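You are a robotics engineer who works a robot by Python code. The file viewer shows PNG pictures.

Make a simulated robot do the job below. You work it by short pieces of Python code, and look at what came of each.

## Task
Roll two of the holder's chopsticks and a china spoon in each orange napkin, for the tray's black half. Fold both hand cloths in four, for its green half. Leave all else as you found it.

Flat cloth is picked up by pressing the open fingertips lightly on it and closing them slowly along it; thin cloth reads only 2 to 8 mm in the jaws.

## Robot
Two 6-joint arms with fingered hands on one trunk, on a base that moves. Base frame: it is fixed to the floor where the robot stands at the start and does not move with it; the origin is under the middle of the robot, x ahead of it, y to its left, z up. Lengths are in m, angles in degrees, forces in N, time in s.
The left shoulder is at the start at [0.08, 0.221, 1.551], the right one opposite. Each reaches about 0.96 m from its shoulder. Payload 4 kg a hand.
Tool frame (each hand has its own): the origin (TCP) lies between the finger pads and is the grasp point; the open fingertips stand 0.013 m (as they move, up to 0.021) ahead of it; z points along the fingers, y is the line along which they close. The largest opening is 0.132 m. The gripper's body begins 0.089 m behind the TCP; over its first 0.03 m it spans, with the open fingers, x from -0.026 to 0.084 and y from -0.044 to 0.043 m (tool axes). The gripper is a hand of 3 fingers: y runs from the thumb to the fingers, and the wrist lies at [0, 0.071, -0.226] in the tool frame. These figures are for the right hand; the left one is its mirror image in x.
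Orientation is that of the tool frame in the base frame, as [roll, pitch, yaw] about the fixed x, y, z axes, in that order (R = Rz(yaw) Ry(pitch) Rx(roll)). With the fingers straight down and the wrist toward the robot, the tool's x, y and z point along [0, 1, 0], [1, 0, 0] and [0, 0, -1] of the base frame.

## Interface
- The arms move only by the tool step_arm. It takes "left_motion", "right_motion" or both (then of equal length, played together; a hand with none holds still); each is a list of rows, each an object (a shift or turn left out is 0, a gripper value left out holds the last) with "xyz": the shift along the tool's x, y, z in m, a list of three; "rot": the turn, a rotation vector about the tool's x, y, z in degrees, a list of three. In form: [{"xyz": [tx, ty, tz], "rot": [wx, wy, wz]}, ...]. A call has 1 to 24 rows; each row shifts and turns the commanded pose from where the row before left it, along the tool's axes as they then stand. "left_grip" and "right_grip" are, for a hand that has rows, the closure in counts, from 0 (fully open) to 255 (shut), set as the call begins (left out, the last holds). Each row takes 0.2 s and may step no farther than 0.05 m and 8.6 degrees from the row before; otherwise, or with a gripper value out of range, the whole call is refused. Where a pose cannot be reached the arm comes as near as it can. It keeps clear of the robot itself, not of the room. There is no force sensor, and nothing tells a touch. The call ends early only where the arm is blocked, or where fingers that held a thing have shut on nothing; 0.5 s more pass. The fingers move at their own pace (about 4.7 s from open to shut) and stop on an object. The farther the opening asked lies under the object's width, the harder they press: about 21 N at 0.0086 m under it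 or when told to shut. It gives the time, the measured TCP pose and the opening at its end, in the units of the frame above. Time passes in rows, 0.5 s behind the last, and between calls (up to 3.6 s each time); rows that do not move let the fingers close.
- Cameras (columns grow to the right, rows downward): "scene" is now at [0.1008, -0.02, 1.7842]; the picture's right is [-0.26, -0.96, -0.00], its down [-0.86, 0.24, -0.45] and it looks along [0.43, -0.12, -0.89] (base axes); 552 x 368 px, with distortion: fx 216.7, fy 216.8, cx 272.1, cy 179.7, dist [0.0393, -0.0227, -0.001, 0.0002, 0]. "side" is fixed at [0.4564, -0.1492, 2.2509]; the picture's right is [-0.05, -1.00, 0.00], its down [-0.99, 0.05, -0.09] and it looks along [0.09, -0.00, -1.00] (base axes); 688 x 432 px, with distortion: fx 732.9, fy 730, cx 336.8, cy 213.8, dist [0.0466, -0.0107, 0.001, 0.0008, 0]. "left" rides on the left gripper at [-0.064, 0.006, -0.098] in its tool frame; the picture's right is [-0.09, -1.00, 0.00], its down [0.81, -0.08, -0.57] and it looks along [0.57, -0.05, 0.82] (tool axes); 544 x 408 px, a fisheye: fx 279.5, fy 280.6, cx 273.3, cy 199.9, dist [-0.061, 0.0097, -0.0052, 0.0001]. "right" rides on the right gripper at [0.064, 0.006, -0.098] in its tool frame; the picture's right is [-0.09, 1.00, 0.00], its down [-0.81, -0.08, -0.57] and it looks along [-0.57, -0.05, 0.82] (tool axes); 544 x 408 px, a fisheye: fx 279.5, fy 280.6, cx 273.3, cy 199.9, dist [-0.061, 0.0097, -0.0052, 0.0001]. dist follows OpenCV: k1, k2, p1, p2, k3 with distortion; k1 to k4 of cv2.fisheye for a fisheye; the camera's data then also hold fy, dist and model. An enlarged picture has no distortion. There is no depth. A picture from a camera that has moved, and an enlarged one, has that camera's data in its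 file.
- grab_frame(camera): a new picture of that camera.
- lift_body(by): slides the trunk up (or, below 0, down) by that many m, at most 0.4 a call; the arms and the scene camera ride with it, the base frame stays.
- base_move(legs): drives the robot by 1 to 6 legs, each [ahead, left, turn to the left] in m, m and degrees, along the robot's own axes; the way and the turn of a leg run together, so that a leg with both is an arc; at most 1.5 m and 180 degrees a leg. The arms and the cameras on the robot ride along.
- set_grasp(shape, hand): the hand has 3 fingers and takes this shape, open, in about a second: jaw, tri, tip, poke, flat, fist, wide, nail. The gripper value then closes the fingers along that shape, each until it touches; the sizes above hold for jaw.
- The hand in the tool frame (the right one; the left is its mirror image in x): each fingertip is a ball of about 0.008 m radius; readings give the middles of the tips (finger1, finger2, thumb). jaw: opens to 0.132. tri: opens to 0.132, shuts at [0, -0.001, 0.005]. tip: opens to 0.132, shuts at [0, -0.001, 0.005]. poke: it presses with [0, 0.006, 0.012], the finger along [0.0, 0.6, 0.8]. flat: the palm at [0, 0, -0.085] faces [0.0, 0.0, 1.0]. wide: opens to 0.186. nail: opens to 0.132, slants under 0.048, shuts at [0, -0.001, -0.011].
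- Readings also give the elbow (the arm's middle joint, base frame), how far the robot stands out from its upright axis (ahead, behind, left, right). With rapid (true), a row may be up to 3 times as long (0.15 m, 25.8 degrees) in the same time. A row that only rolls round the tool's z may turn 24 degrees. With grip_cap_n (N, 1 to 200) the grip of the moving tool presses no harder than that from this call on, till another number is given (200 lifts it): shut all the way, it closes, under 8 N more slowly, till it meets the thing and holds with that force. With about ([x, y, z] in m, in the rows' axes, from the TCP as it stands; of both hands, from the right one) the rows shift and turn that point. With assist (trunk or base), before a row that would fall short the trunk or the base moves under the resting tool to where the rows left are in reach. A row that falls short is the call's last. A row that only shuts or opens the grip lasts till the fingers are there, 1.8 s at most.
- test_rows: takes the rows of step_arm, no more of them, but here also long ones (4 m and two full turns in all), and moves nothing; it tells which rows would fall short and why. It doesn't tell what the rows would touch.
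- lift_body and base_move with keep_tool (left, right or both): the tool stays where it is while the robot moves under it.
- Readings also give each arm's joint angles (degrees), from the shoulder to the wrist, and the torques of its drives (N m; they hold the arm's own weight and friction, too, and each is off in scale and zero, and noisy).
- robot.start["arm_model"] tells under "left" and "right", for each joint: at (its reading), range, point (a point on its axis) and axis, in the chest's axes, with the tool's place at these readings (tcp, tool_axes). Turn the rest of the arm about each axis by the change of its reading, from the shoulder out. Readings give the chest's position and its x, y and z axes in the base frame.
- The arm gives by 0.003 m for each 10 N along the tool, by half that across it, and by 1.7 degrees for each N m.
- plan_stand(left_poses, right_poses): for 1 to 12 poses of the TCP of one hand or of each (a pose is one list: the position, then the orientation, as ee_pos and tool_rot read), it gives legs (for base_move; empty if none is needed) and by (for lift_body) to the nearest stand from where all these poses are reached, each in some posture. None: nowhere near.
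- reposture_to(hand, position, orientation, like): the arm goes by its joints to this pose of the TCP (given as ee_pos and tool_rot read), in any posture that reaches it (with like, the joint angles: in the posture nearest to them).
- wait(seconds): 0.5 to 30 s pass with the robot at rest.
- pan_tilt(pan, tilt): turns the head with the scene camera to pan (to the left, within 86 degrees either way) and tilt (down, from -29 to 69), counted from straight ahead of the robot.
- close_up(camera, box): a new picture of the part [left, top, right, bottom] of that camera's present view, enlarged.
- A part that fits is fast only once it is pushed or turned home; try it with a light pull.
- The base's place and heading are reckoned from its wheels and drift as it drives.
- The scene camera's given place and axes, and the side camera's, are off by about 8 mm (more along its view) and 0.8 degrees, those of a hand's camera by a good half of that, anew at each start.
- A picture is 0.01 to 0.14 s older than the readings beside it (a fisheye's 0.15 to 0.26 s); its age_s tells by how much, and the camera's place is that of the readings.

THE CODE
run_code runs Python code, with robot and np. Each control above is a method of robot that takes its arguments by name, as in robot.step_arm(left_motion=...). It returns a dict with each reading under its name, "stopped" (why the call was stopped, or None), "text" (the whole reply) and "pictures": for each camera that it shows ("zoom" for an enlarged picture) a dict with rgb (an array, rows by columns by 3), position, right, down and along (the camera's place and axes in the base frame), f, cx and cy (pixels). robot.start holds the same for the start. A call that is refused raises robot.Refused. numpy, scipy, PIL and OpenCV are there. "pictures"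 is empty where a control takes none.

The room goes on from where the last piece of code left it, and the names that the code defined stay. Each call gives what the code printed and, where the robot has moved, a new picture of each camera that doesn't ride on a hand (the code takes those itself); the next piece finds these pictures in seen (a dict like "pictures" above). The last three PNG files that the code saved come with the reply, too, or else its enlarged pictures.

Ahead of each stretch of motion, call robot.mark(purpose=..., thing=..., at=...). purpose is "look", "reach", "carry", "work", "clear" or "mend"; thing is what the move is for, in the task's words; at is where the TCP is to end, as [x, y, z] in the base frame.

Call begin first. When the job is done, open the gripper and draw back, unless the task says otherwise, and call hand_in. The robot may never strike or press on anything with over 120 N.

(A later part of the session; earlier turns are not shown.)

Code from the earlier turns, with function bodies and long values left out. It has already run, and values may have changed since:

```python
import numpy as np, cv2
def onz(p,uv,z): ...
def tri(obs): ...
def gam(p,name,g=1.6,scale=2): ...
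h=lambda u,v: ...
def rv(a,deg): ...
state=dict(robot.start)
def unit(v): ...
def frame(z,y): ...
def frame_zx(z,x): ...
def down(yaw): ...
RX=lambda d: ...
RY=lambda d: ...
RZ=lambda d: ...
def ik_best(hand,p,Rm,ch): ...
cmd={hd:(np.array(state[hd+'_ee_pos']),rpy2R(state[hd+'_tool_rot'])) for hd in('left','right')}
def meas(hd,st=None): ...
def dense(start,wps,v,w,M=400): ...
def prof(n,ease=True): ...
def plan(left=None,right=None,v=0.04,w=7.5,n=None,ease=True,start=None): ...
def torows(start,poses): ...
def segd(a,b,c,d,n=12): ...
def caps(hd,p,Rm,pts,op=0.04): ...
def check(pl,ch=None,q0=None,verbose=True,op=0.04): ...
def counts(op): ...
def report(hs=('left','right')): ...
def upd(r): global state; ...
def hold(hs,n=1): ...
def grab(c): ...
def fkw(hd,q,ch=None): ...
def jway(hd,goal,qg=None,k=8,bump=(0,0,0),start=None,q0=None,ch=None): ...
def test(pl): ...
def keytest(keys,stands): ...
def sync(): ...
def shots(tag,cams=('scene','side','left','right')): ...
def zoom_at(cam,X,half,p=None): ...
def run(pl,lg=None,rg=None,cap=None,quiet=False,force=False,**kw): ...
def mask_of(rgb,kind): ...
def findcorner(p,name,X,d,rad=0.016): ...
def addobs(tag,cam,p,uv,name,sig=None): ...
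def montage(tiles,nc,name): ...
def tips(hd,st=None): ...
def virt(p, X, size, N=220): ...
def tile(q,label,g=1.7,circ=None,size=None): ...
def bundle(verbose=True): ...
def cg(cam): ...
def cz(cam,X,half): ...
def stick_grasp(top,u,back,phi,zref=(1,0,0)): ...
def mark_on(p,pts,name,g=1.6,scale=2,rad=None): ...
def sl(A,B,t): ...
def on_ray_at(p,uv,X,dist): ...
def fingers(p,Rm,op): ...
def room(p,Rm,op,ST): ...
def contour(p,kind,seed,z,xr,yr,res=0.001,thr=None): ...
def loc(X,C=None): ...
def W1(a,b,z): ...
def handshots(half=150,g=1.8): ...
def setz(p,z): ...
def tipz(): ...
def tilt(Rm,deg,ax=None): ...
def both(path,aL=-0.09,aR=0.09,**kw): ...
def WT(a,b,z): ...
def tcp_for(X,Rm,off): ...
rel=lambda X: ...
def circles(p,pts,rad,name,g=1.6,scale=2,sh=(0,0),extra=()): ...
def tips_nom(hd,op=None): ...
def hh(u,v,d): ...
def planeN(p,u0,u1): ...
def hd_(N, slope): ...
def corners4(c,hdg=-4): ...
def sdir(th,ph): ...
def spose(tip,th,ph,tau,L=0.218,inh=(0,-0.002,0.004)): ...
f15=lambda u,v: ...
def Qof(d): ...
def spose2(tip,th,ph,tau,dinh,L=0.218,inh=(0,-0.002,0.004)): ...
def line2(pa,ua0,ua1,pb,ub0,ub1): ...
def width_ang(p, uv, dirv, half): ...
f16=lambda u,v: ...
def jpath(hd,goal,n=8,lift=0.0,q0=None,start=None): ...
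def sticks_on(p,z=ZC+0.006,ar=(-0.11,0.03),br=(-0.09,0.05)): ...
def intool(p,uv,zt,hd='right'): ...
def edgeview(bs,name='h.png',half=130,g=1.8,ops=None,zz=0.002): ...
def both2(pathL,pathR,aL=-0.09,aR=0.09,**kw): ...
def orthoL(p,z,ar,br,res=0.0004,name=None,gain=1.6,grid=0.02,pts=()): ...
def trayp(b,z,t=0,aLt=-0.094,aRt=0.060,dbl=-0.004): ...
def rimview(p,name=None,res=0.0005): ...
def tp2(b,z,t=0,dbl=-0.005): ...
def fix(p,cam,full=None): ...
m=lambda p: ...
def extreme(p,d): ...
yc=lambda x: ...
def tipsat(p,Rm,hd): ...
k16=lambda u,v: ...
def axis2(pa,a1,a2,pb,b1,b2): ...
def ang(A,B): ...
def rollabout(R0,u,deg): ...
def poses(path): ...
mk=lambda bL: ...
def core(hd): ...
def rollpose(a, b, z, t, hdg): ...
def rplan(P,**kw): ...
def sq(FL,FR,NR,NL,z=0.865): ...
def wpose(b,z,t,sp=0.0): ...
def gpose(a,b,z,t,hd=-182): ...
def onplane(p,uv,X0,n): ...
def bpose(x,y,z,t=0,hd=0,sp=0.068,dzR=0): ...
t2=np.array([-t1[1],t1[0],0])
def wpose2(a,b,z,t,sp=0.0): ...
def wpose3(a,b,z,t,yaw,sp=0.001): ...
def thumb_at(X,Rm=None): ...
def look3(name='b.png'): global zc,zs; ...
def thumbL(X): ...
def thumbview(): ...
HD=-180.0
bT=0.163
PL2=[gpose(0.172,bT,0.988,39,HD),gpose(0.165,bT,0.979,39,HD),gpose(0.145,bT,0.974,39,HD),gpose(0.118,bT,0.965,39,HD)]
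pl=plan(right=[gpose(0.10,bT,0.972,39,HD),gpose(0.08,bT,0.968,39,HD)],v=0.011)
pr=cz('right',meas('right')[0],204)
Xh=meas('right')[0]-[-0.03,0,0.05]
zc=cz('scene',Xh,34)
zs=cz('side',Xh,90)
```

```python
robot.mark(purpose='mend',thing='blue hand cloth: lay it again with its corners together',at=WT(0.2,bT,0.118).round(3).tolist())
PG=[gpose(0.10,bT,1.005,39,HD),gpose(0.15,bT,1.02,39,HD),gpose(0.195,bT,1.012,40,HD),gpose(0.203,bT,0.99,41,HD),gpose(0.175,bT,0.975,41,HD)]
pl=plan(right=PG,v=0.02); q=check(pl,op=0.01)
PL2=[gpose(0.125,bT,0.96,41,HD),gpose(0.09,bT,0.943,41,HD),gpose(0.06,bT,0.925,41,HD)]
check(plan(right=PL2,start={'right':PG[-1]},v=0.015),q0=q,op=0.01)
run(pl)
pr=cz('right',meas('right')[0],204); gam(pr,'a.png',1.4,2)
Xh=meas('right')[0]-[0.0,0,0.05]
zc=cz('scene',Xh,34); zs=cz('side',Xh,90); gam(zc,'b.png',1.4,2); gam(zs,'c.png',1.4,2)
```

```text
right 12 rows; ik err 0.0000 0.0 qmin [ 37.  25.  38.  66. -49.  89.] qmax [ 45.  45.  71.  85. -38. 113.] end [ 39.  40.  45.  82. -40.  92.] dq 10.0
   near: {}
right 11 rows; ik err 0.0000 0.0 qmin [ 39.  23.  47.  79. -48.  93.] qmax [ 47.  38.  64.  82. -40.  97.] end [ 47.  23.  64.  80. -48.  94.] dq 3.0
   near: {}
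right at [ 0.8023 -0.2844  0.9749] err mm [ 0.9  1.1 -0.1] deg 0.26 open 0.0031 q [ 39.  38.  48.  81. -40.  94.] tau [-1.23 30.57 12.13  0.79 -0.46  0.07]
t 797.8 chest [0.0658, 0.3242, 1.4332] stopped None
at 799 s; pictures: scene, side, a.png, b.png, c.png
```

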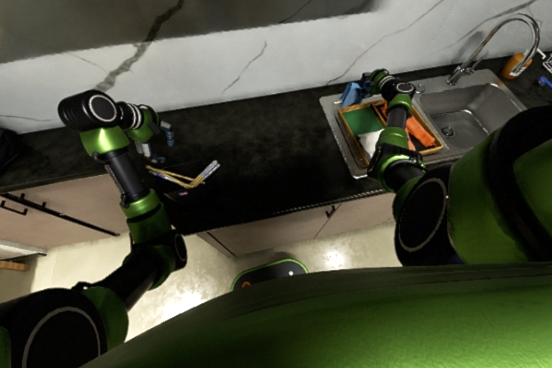

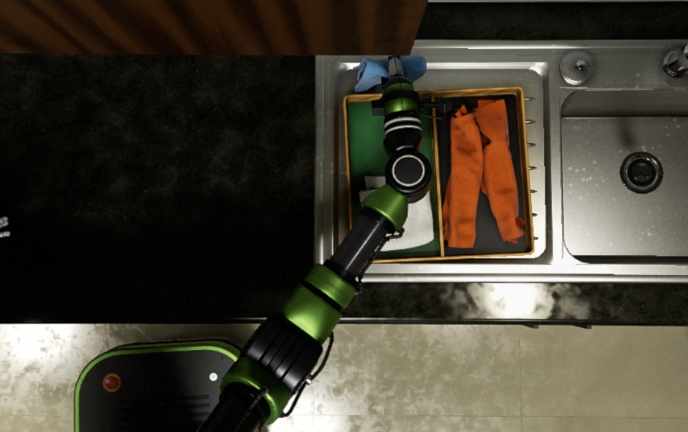

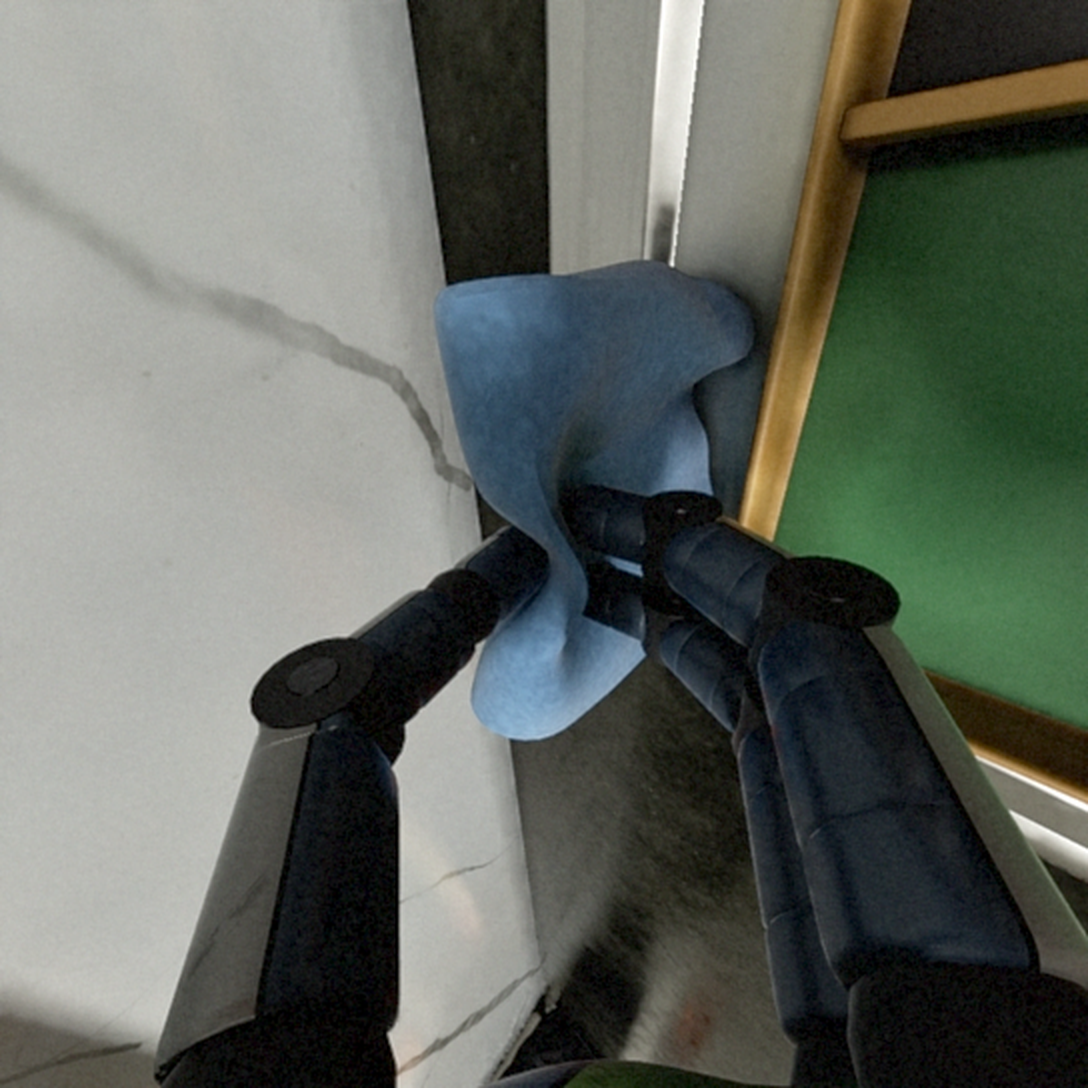

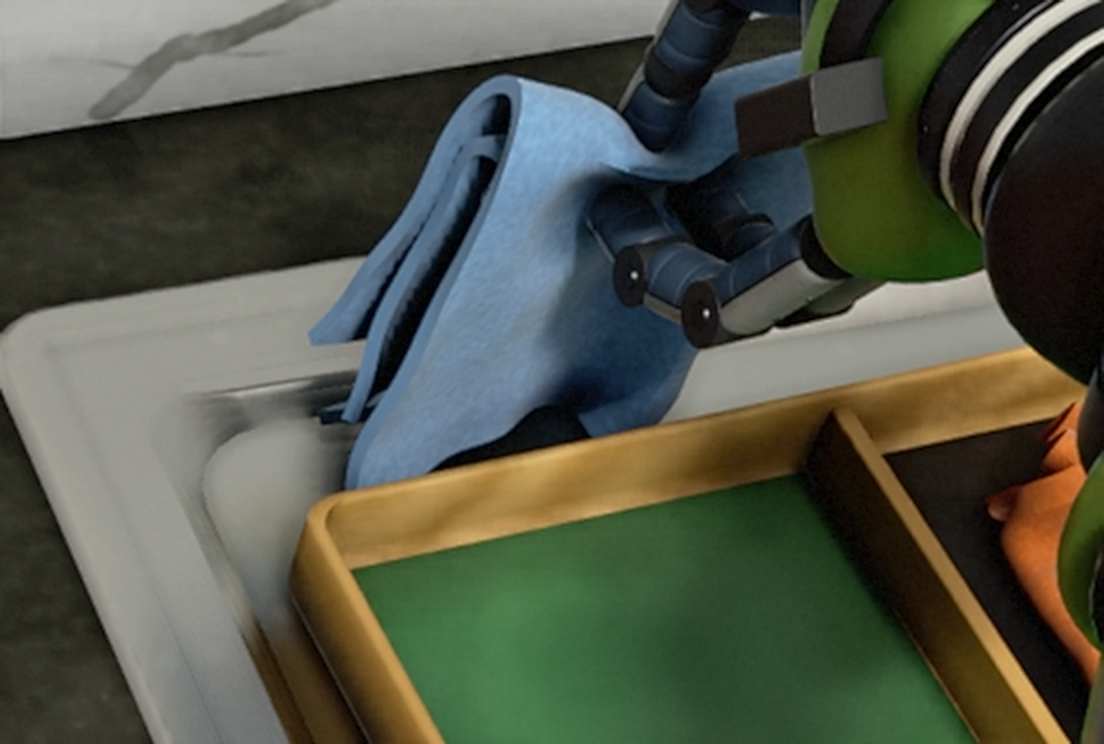

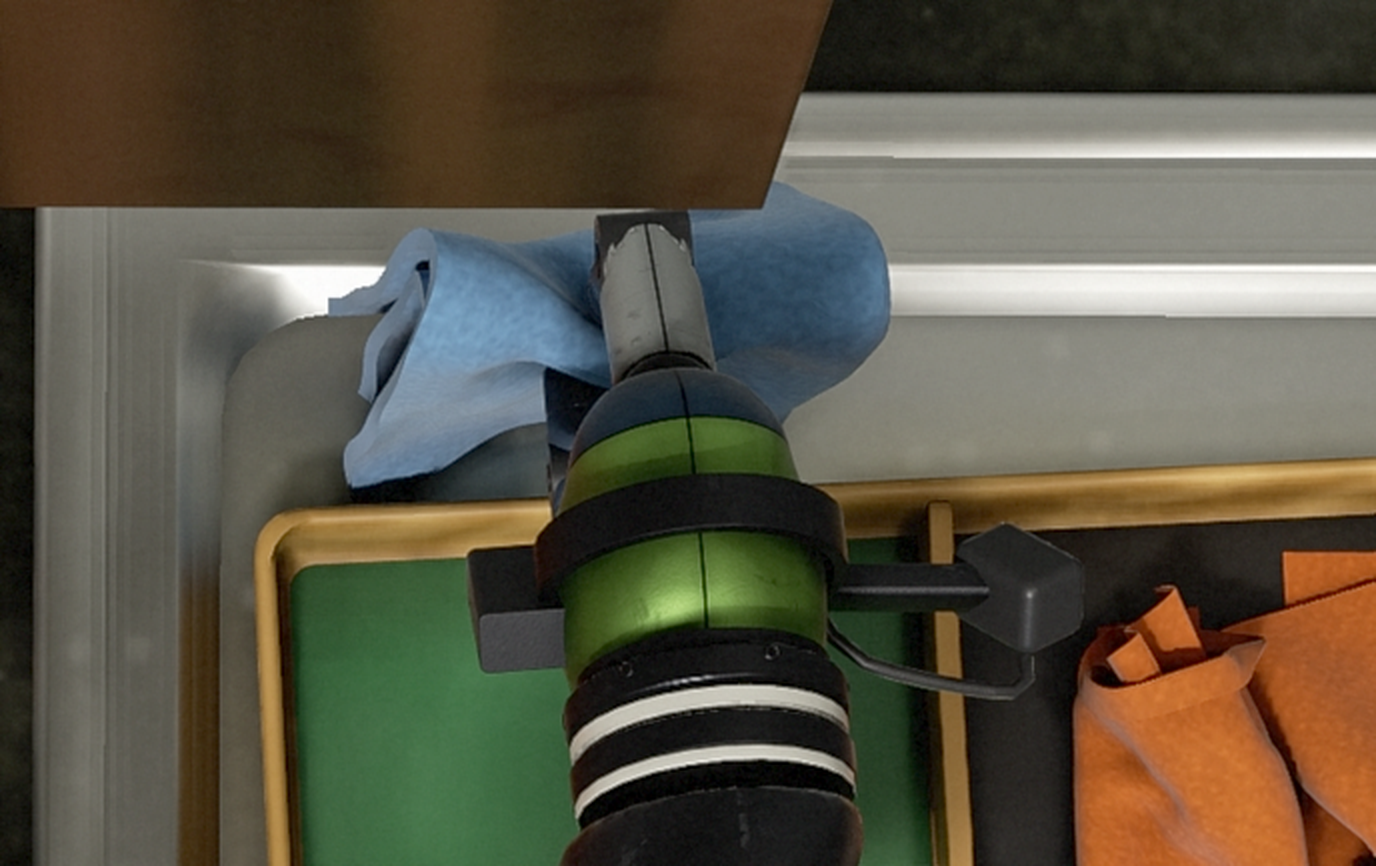

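```python
robot.mark(purpose='carry',thing="blue hand cloth, folded in four, to the tray's green half",at=WT(0.035,bT,0.047).round(3).tolist())
PL2=[gpose(0.125,bT,0.956,41,HD),gpose(0.095,bT,0.938,41,HD),gpose(0.07,bT,0.924,41,HD)]
pl=plan(right=PL2,v=0.012); run(pl)
pr=cz('right',meas('right')[0],204); gam(pr,'a.png',1.4,2)
Xh=meas('right')[0]-[-0.04,0,0.03]
zc=cz('scene',Xh,34); zs=cz('side',Xh,90); gam(zc,'b.png',1.4,2); gam(zs,'c.png',1.4,2)
```

```text
right at [ 0.6972 -0.2833  0.9241] err mm [0.8 1.3 0.1] deg 0.26 open 0.0031 q [ 46.  24.  64.  81. -47.  94.] tau [-9.300e-01  2.508e+01  1.189e+01  1.020e+00 -4.500e-01 -1.000e-02]
t 801.5 chest [0.0653, 0.3243, 1.4332] stopped None
at 802 s; pictures: scene, side, a.png, b.png, c.png
```

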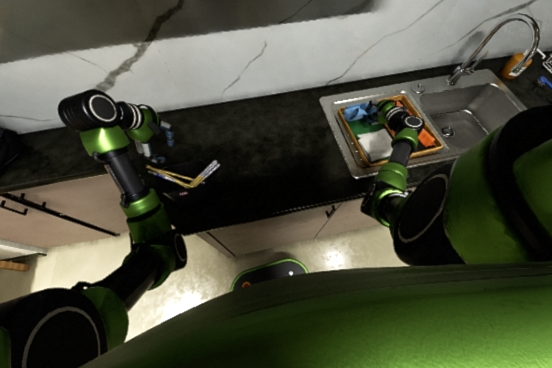

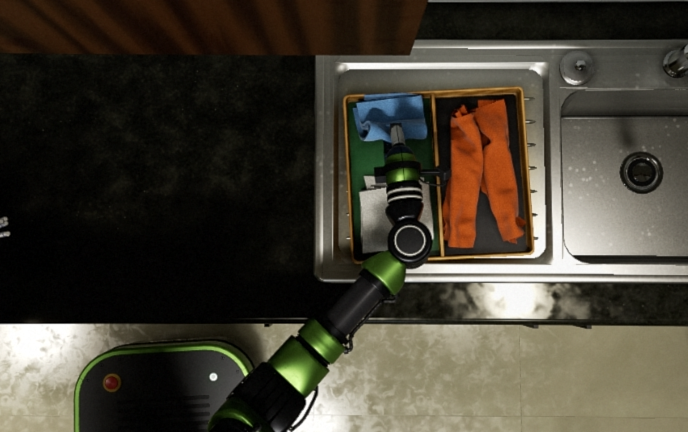

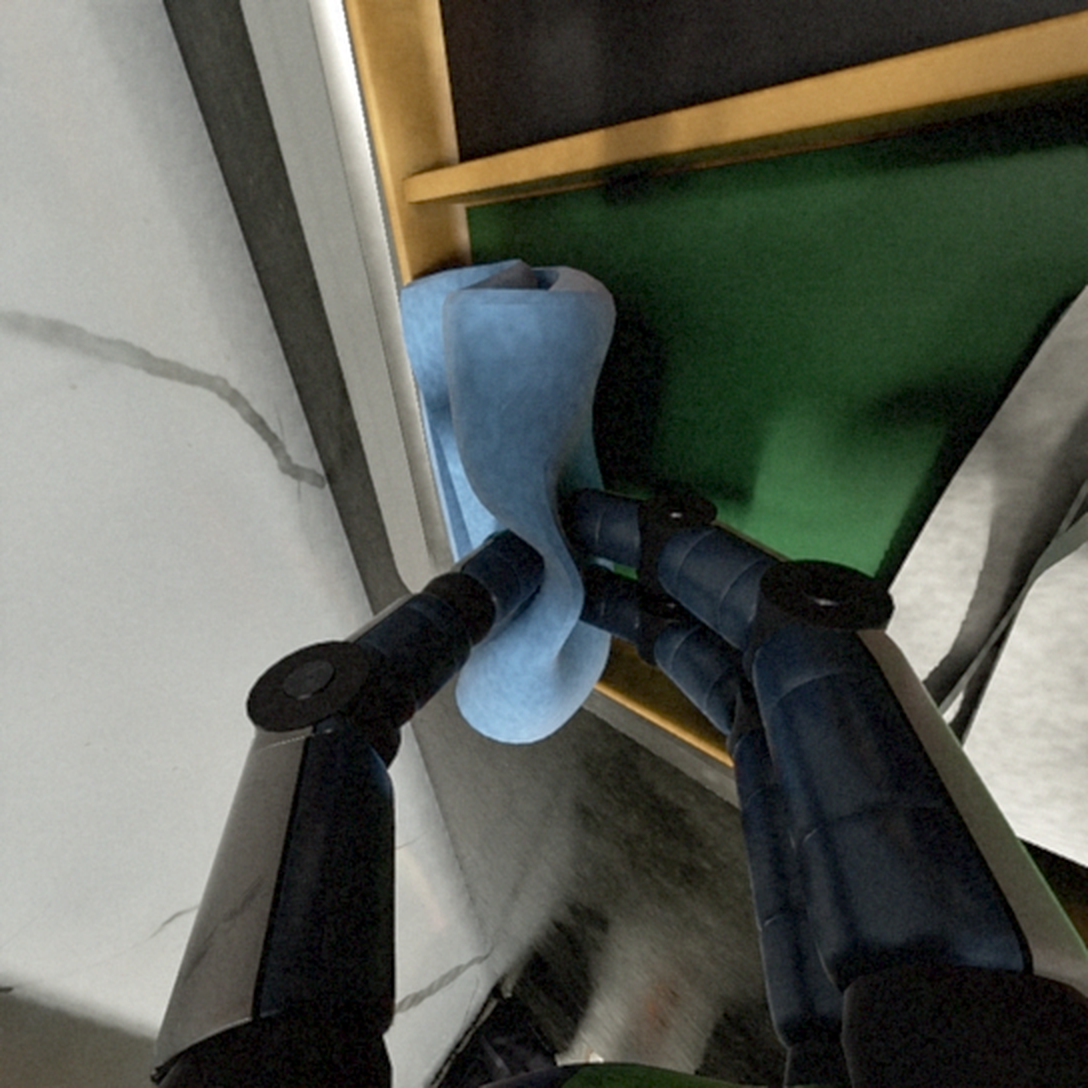

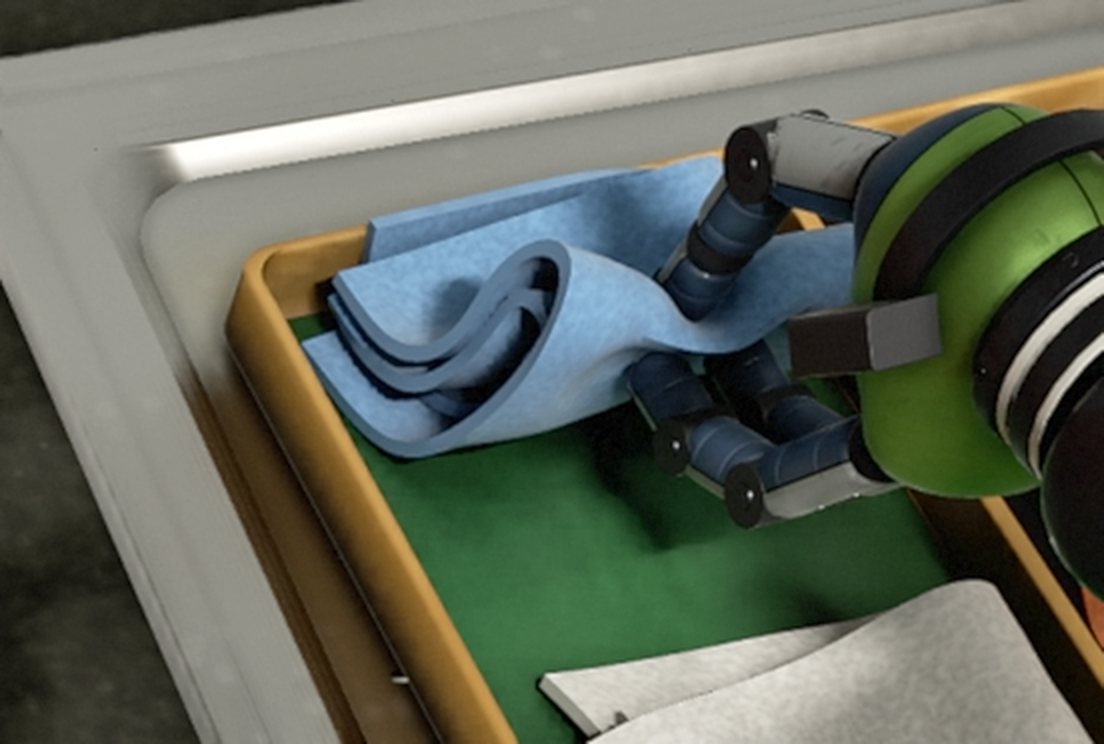

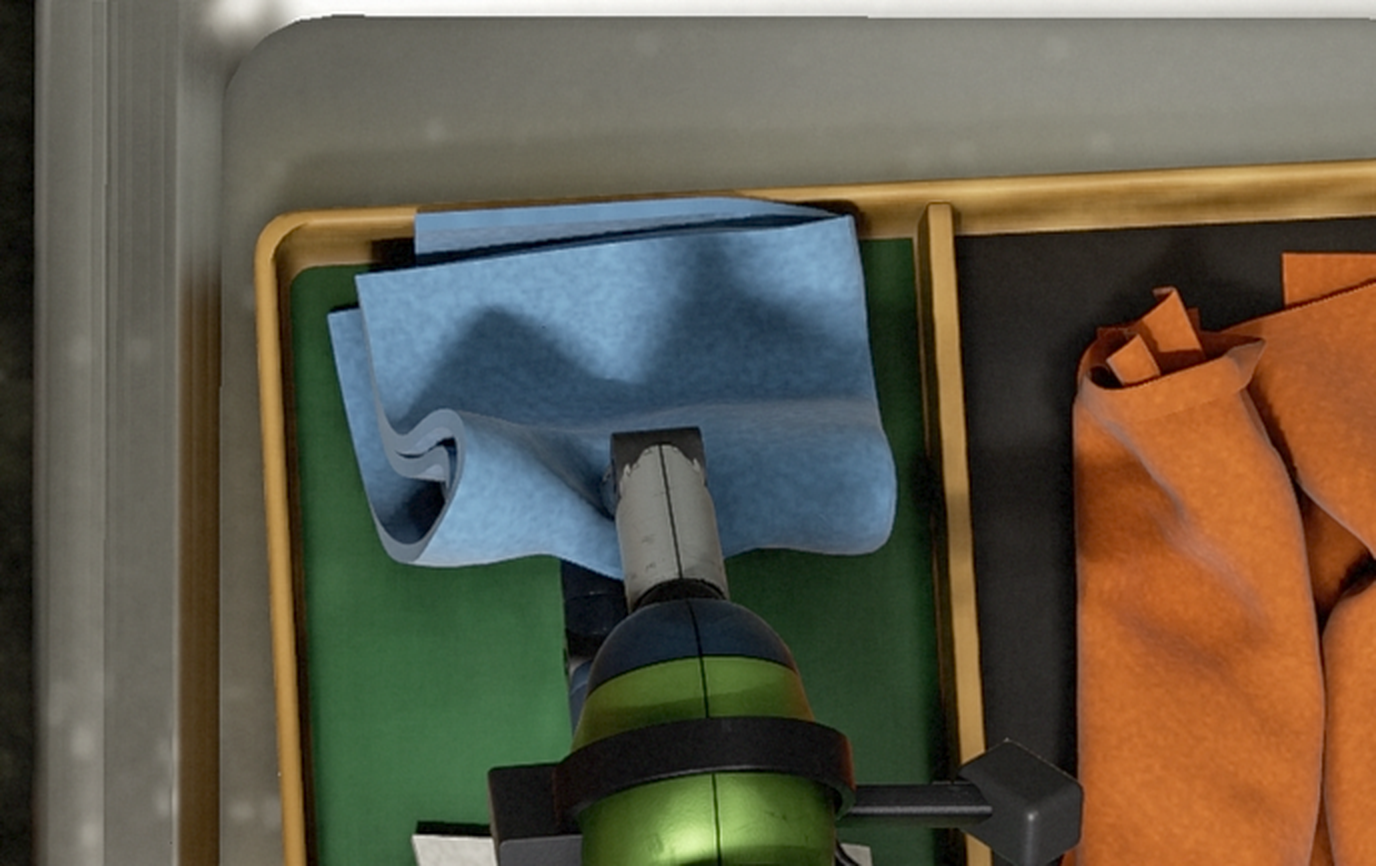

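```python
pm,Rm=meas('right')
J=[]
for uv in[(672,445),(745,495)]:
    X=onplane(zc,h(*uv),pm-Rm[:,0]*0.022,Rm[:,0]); J.append((X-pm)@Rm); print(X,J[-1])
goal=gpose(0.04,bT,0.912,42,HD)
for j in J: print(goal[0]+goal[1]@j)
print('white top',tri([(zc,h(545,675)),(zs,h(413,835))]))
pl=plan(right=[gpose(0.055,bT,0.917,41.5,HD),goal],v=0.010); run(pl)
pr=cz('right',meas('right')[0],204); gam(pr,'a.png',1.4,2)
Xh=meas('right')[0]-[-0.04,0,0.03]
zc=cz('scene',Xh,34); zs=cz('side',Xh,90); gam(zc,'b.png',1.4,2); gam(zs,'c.png',1.4,2)
```

```text
[ 0.66872674 -0.26136916  0.92122986] [-0.022       0.02321337 -0.01664529]
[ 0.63855182 -0.26133024  0.9343487 ] [-0.022       0.03732778 -0.04636757]
[ 0.63808142 -0.26231053  0.90870921]
[ 0.60770476 -0.26216861  0.92135315]
white top (array([ 0.64206864, -0.22827633,  0.86939002]), [0.0017, 0.0017])
right at [ 0.6668 -0.283   0.9122] err mm [0.4 1.4 0.2] deg 0.24 open 0.0031 q [ 49.  20.  66.  83. -50.  92.] tau [-0.86 23.04 11.63  1.06 -0.45  0.  ]
t 803.0 chest [0.0651, 0.3244, 1.4332] stopped None
at 803 s; pictures: scene, side, a.png, b.png, c.png
```

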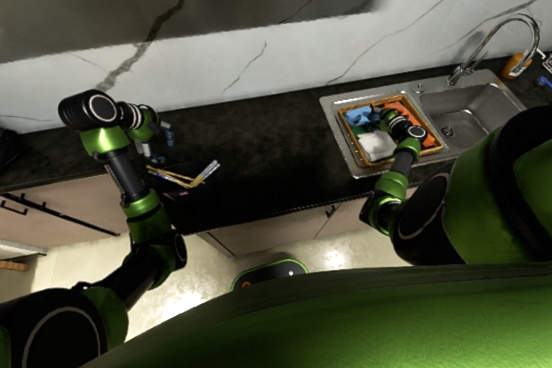

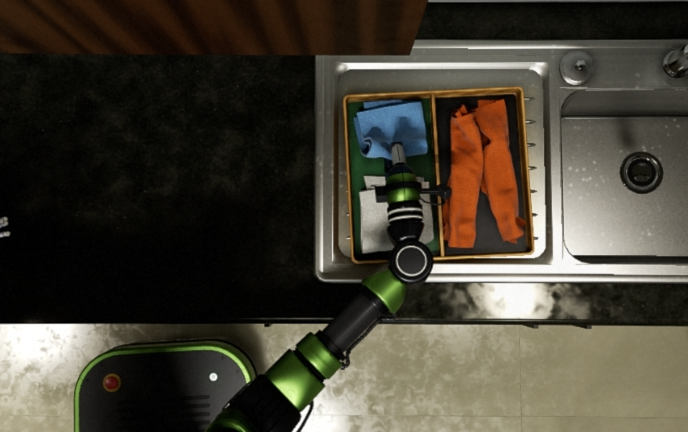

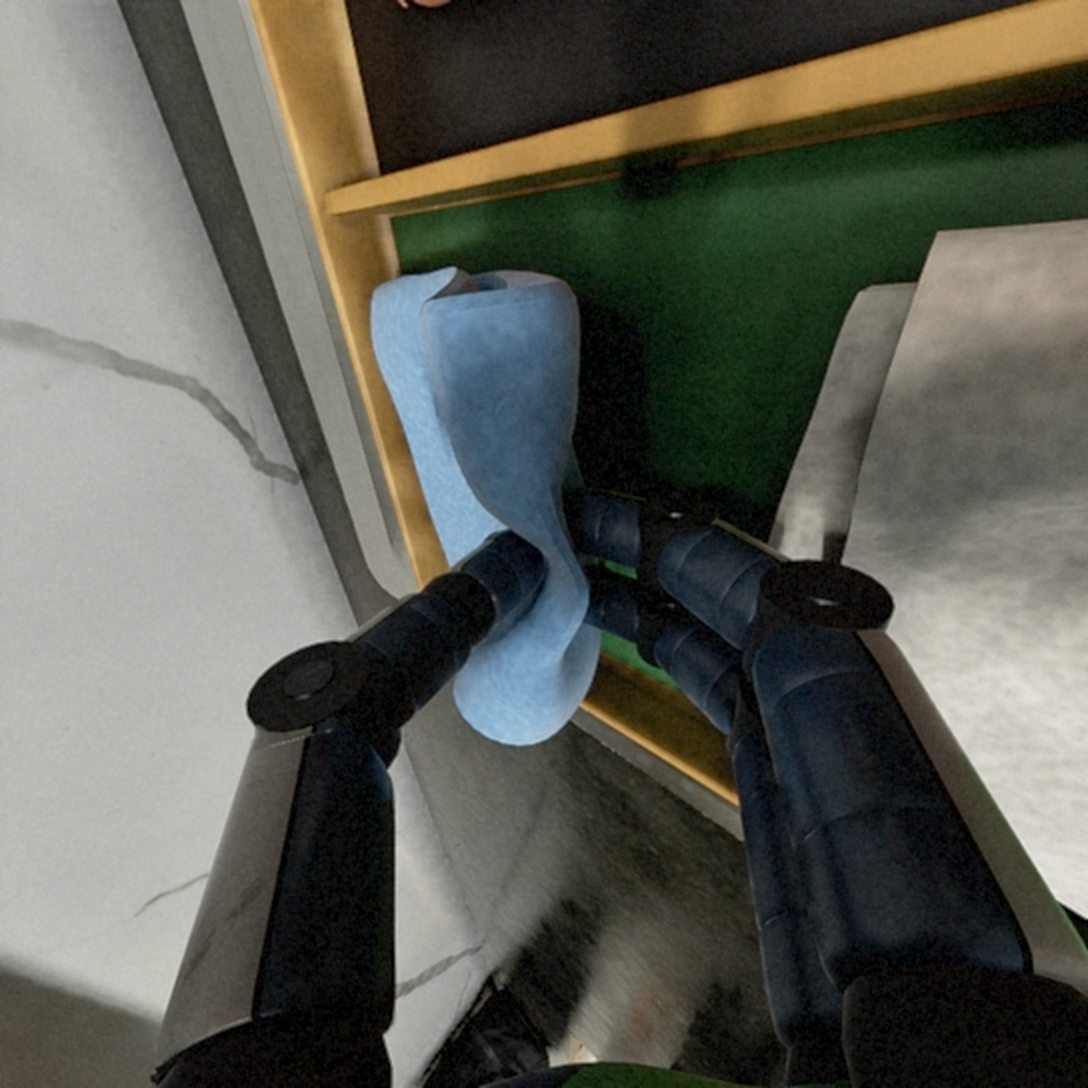

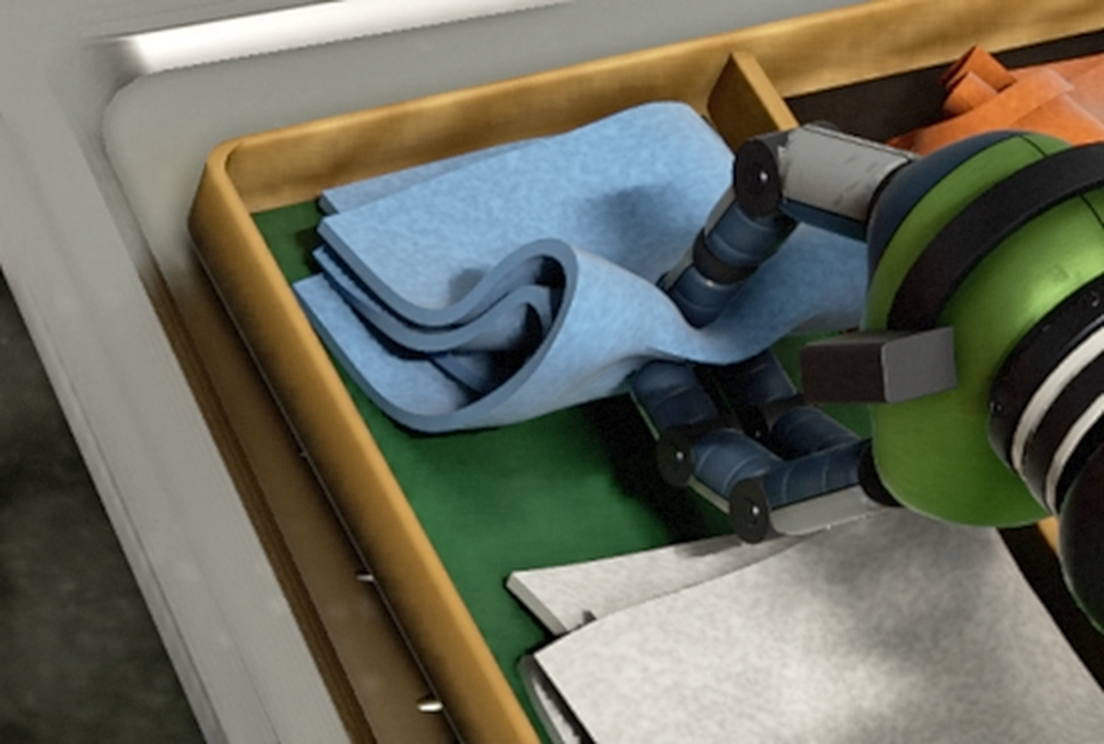

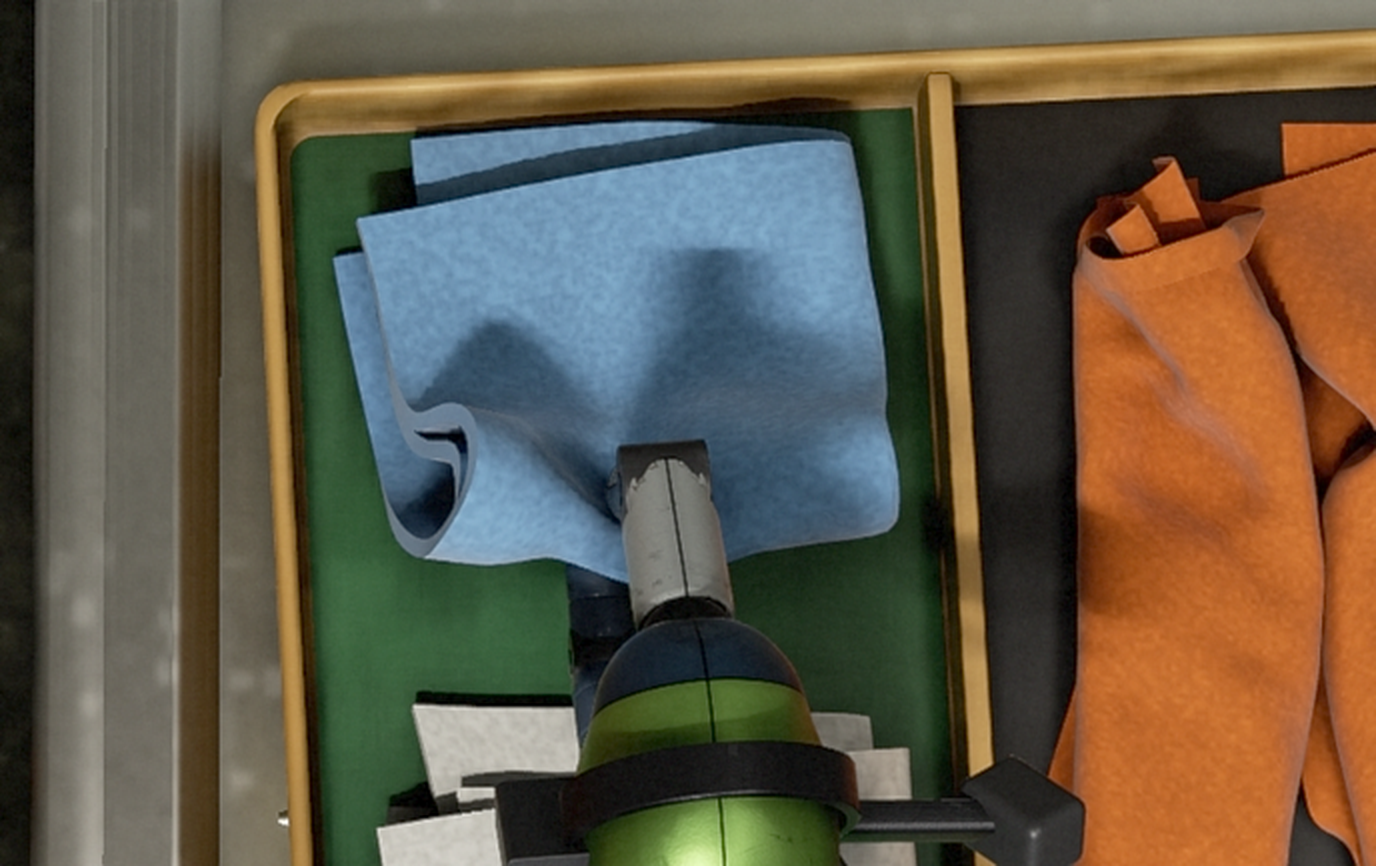

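```python
print('white outer',tri([(zc,h(537,655)),(zs,h(378,828))]),onz(zs,h(905,750),0.885),tri([(pr,h(937,232)),(zs,h(906,749))]))
pl=plan(right=[gpose(0.029,bT,0.905,46,HD)],v=0.008); check(pl,op=0.01); run(pl)
robot.mark(purpose='clear',thing='blue hand cloth in the green half',at=WT(-0.01,bT,0.10).round(3).tolist())
pl=plan(right=[gpose(0.016,bT,0.915,45,HD),gpose(0.003,bT,0.924,43,HD)],n=6,ease=False); run(pl,rg=counts(0.036))
pr=cz('right',meas('right')[0],204); gam(pr,'a.png',1.4,2)
Xh=WT(0.06,bT,0.015)
zc=cz('scene',Xh,34); zs=cz('side',Xh,90); gam(zc,'b.png',1.4,2); gam(zs,'c.png',1.4,2)
```

```text
white outer (array([ 0.61093365, -0.21751323,  0.87617249]), [0.0017, 0.0017]) [ 0.62358389 -0.34637192  0.885     ] (array([ 0.61872854, -0.34680072,  0.88250808]), [0.0054, 0.0054])
right 2 rows; ik err 0.0000 0.0 qmin [ 49.  19.  63.  87. -51.  83.] qmax [ 50.  20.  64.  91. -50.  87.] end [ 50.  19.  63.  91. -51.  83.] dq 4.0
   near: {}
right at [ 0.6553 -0.2835  0.9059] err mm [-0.1  0.8  0.9] deg 0.32 open 0.0031 q [ 50.  18.  65.  91. -51.  84.] tau [-0.87 22.27 11.    1.09 -0.66  0.  ]
t 803.9 chest [0.065, 0.3244, 1.4332] stopped None
right at [ 0.6294 -0.2829  0.9241] err mm [-0.   1.1  0.1] deg 0.20 open 0.0366 q [ 52.  15.  74.  82. -53.  94.] tau [-0.85 20.79 11.93  0.9  -0.45  0.07]
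t 805.6 chest [0.0649, 0.3245, 1.4332] stopped None
at 806 s; pictures: scene, side, a.png, b.png, c.png
```

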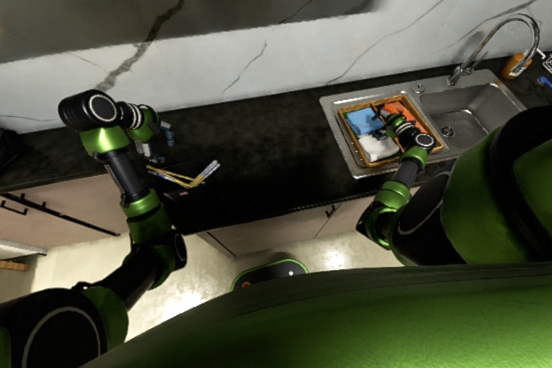

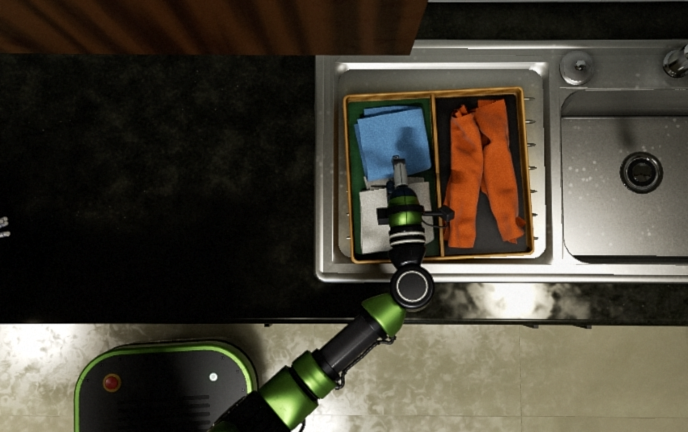

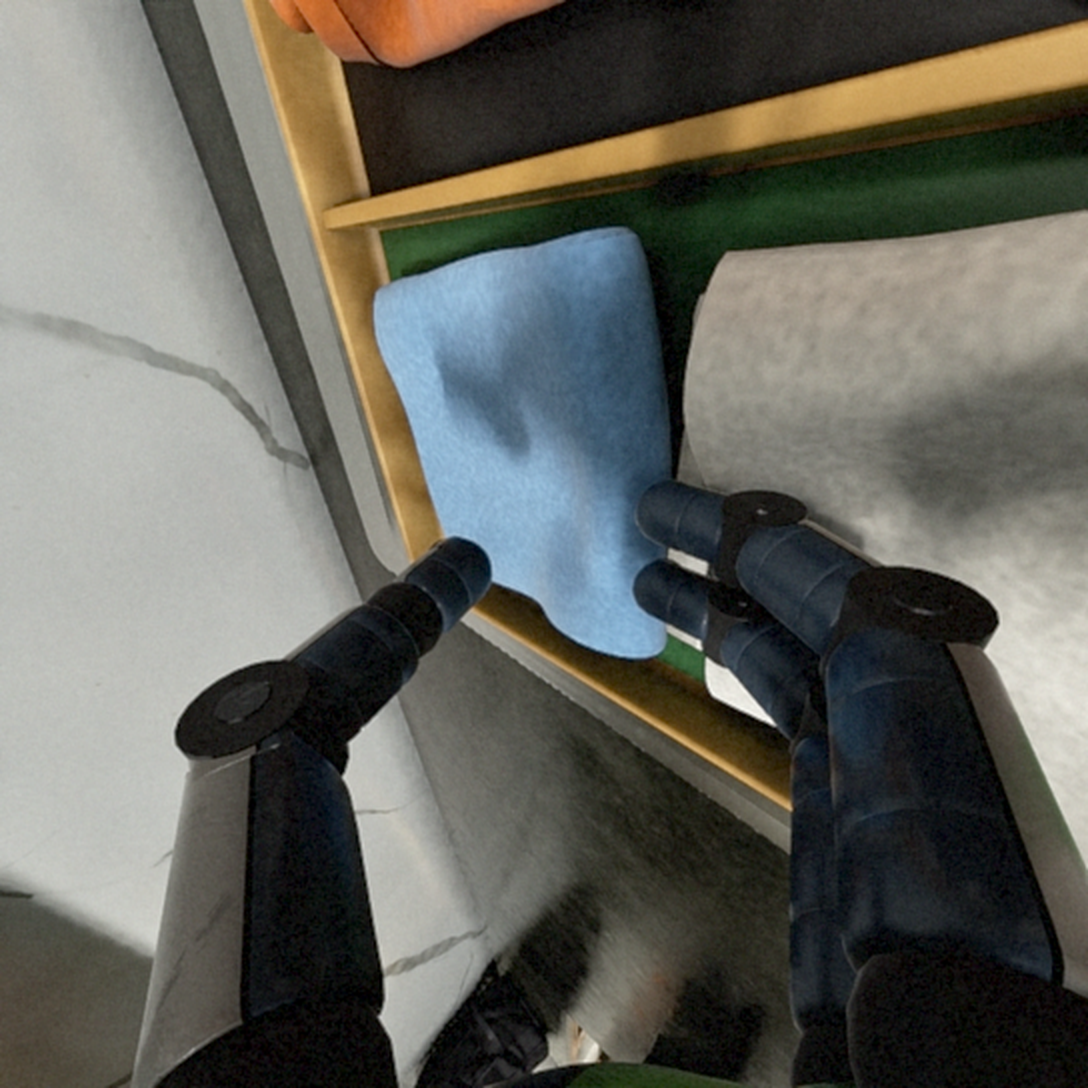

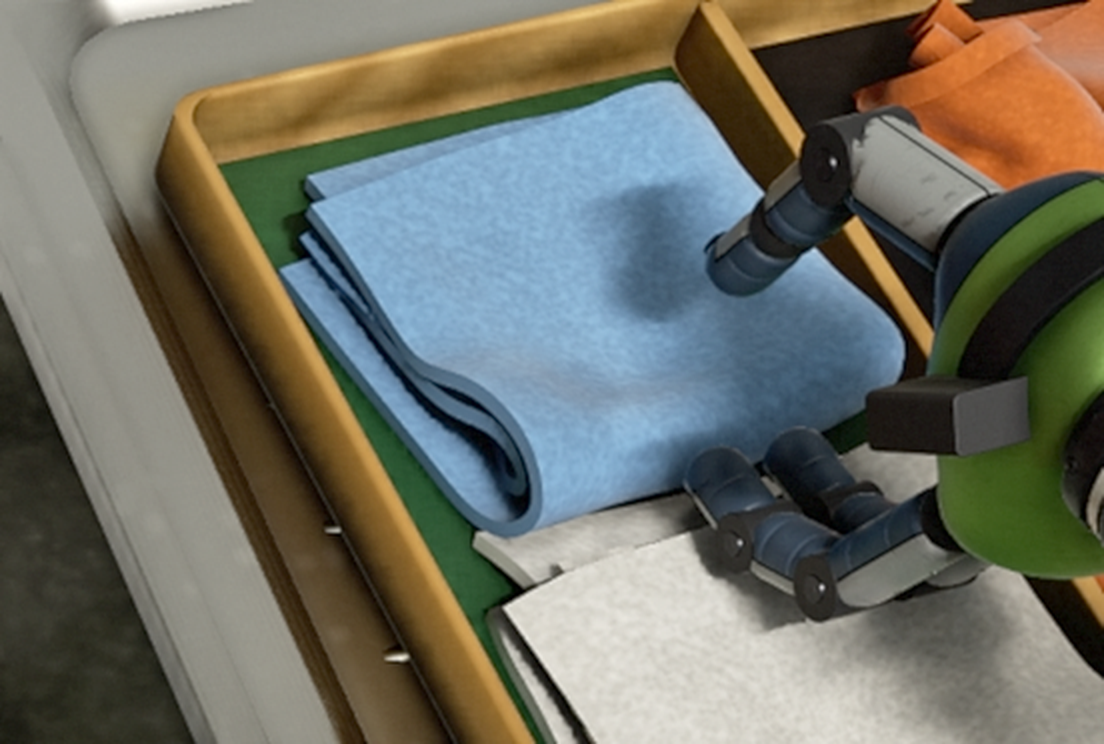

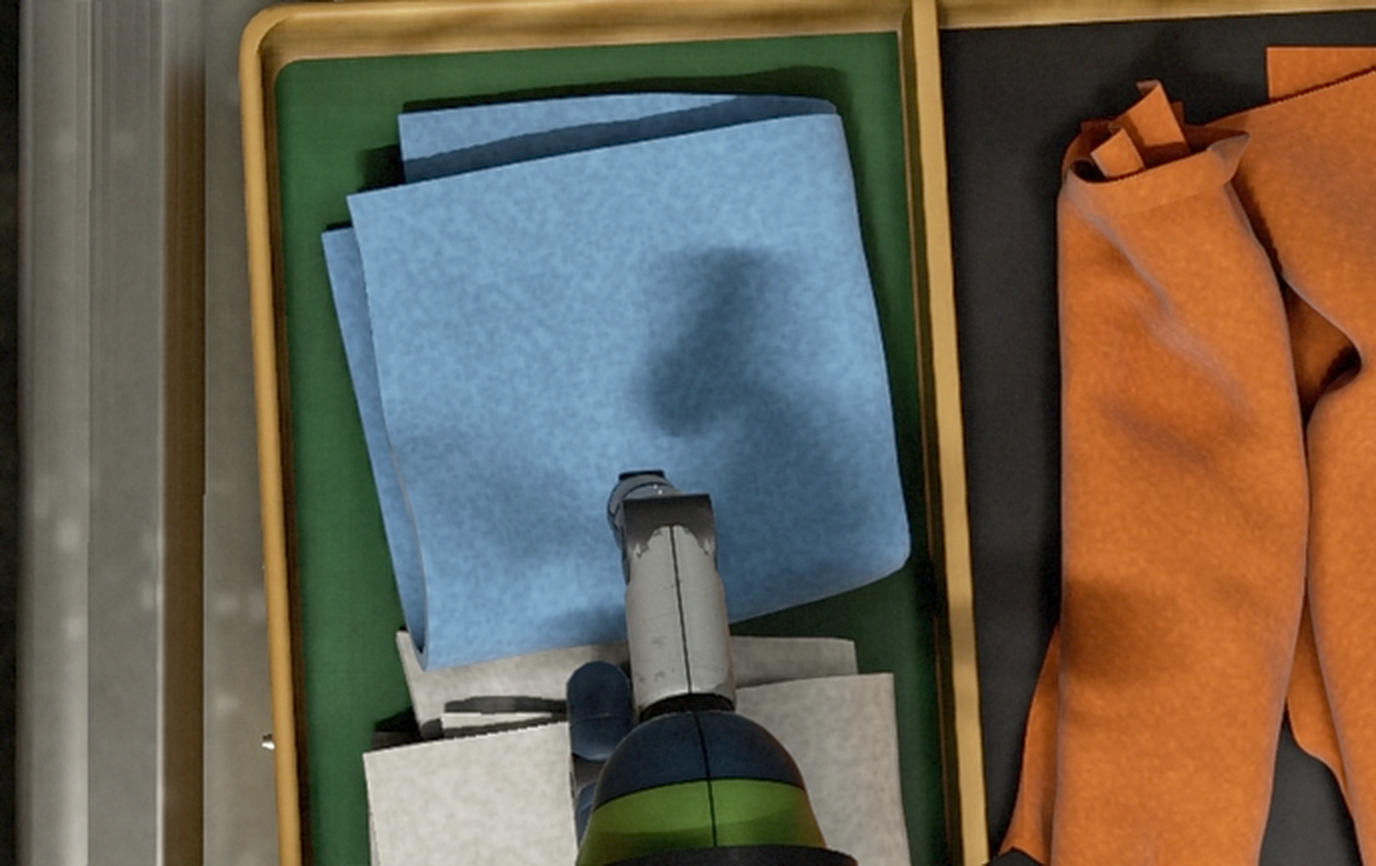

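```python
pR,QR=cmd['right']
robot.mark(purpose='clear',thing='blue hand cloth in the green half',at=[0.60,-0.02,1.08])
pl=plan(right=[(pR+[-0.004,0,0.02],QR),(pR+[-0.012,0.012,0.06],rv(t2,7)@QR)],n=3,ease=False); check(pl,op=0.04)
goal=(np.array([0.60,-0.02,1.08]),rv(t2,-12)@down(-168))
pl2=plan(right=[(np.array([0.605,-0.20,1.04]),sl(pl['right'][-1][1],goal[1],0.4)),goal],start={'right':pl['right'][-1]}); 
pl2['left']=[cmd['left']]*len(pl2['right'])
check(pl2,op=0.132)
print(state['left_opening'],cmd['left'][0])
```

```text
right 3 rows; ik err 0.0000 0.0 qmin [ 51.  15.  77.  64. -58.  98.] qmax [ 52.  15.  89.  79. -54. 116.] end [ 51.  15.  89.  64. -58. 116.] dq 9.0
   near: {}
right 9 rows; ik err 0.0000 0.0 qmin [ 20.  11.  93.  24. -88. 120.] qmax [ 50.  14. 124.  60. -61. 155.] end [ 20.  11. 124.  24. -88. 155.] dq 7.0
   near: {}
left 9 rows; ik err 0.0000 0.0 qmin [   5.   20.  119.   29. -106.  151.] qmax [   5.   20.  119.   29. -106.  151.] end [   5.   20.  119.   29. -106.  151.] dq 0.0
   near: {}
   arm-arm 0.322 ('upper', 'upper', 0)
0.0406 [0.6156 0.5206 1.0994]
at 806 s; pictures: none, as the robot has not moved
```

```python
plA=plan(right=[(pR+[-0.004,0,0.02],QR),(pR+[-0.012,0.012,0.06],rv(t2,7)@QR)],n=3,ease=False)
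run(plA,quiet=True)
pL,QL=cmd['left']
pl2=plan(right=[(np.array([0.605,-0.20,1.04]),sl(cmd['right'][1],goal[1],0.4)),goal],left=[(pL+[0.005,0,0.025],QL)],n=12)
check(pl2,op=0.132)
run(pl2,lg=0,rg=0)
psd=cz('side',WT(0,0.08,0),135); pc=cz('scene',WT(0,0.08,0),62)
gam(psd,'a.png',1.3,2); gam(pc,'b.png',1.3,2); rimview(psd,'c.png',res=0.0004)
```

```text
left 12 rows; ik err 0.0000 0.0 qmin [   4.   20.  119.   29. -109.  151.] qmax [   5.   23.  119.   29. -106.  152.] end [   4.   23.  119.   29. -109.  152.] dq 0.0
   near: {}
right 12 rows; ik err 0.0000 0.0 qmin [ 20.  11.  91.  24. -88. 119.] qmax [ 50.  15. 124.  61. -60. 155.] end [ 20.  11. 124.  24. -88. 155.] dq 5.0
   near: {}
   arm-arm 0.322 ('upper', 'upper', 0)
left at [0.6205 0.5204 1.1244] err mm [-0.1 -0.2  0. ] deg 0.00 open 0.1321 q [   5.   23.  120.   29. -109.  153.] tau [-0.5  12.61  7.86  0.28  0.63  0.14]
right at [ 0.6002 -0.0187  1.0805] err mm [0.2 1.3 0.5] deg 0.22 open 0.1305 q [ 20.  10. 125.  24. -88. 155.] tau [-1.53 16.63  9.22  0.29  0.43 -0.04]
t 810.8 chest [0.0653, 0.3252, 1.4332] stopped None
at 811 s; pictures: scene, side, a.png, b.png, c.png
```

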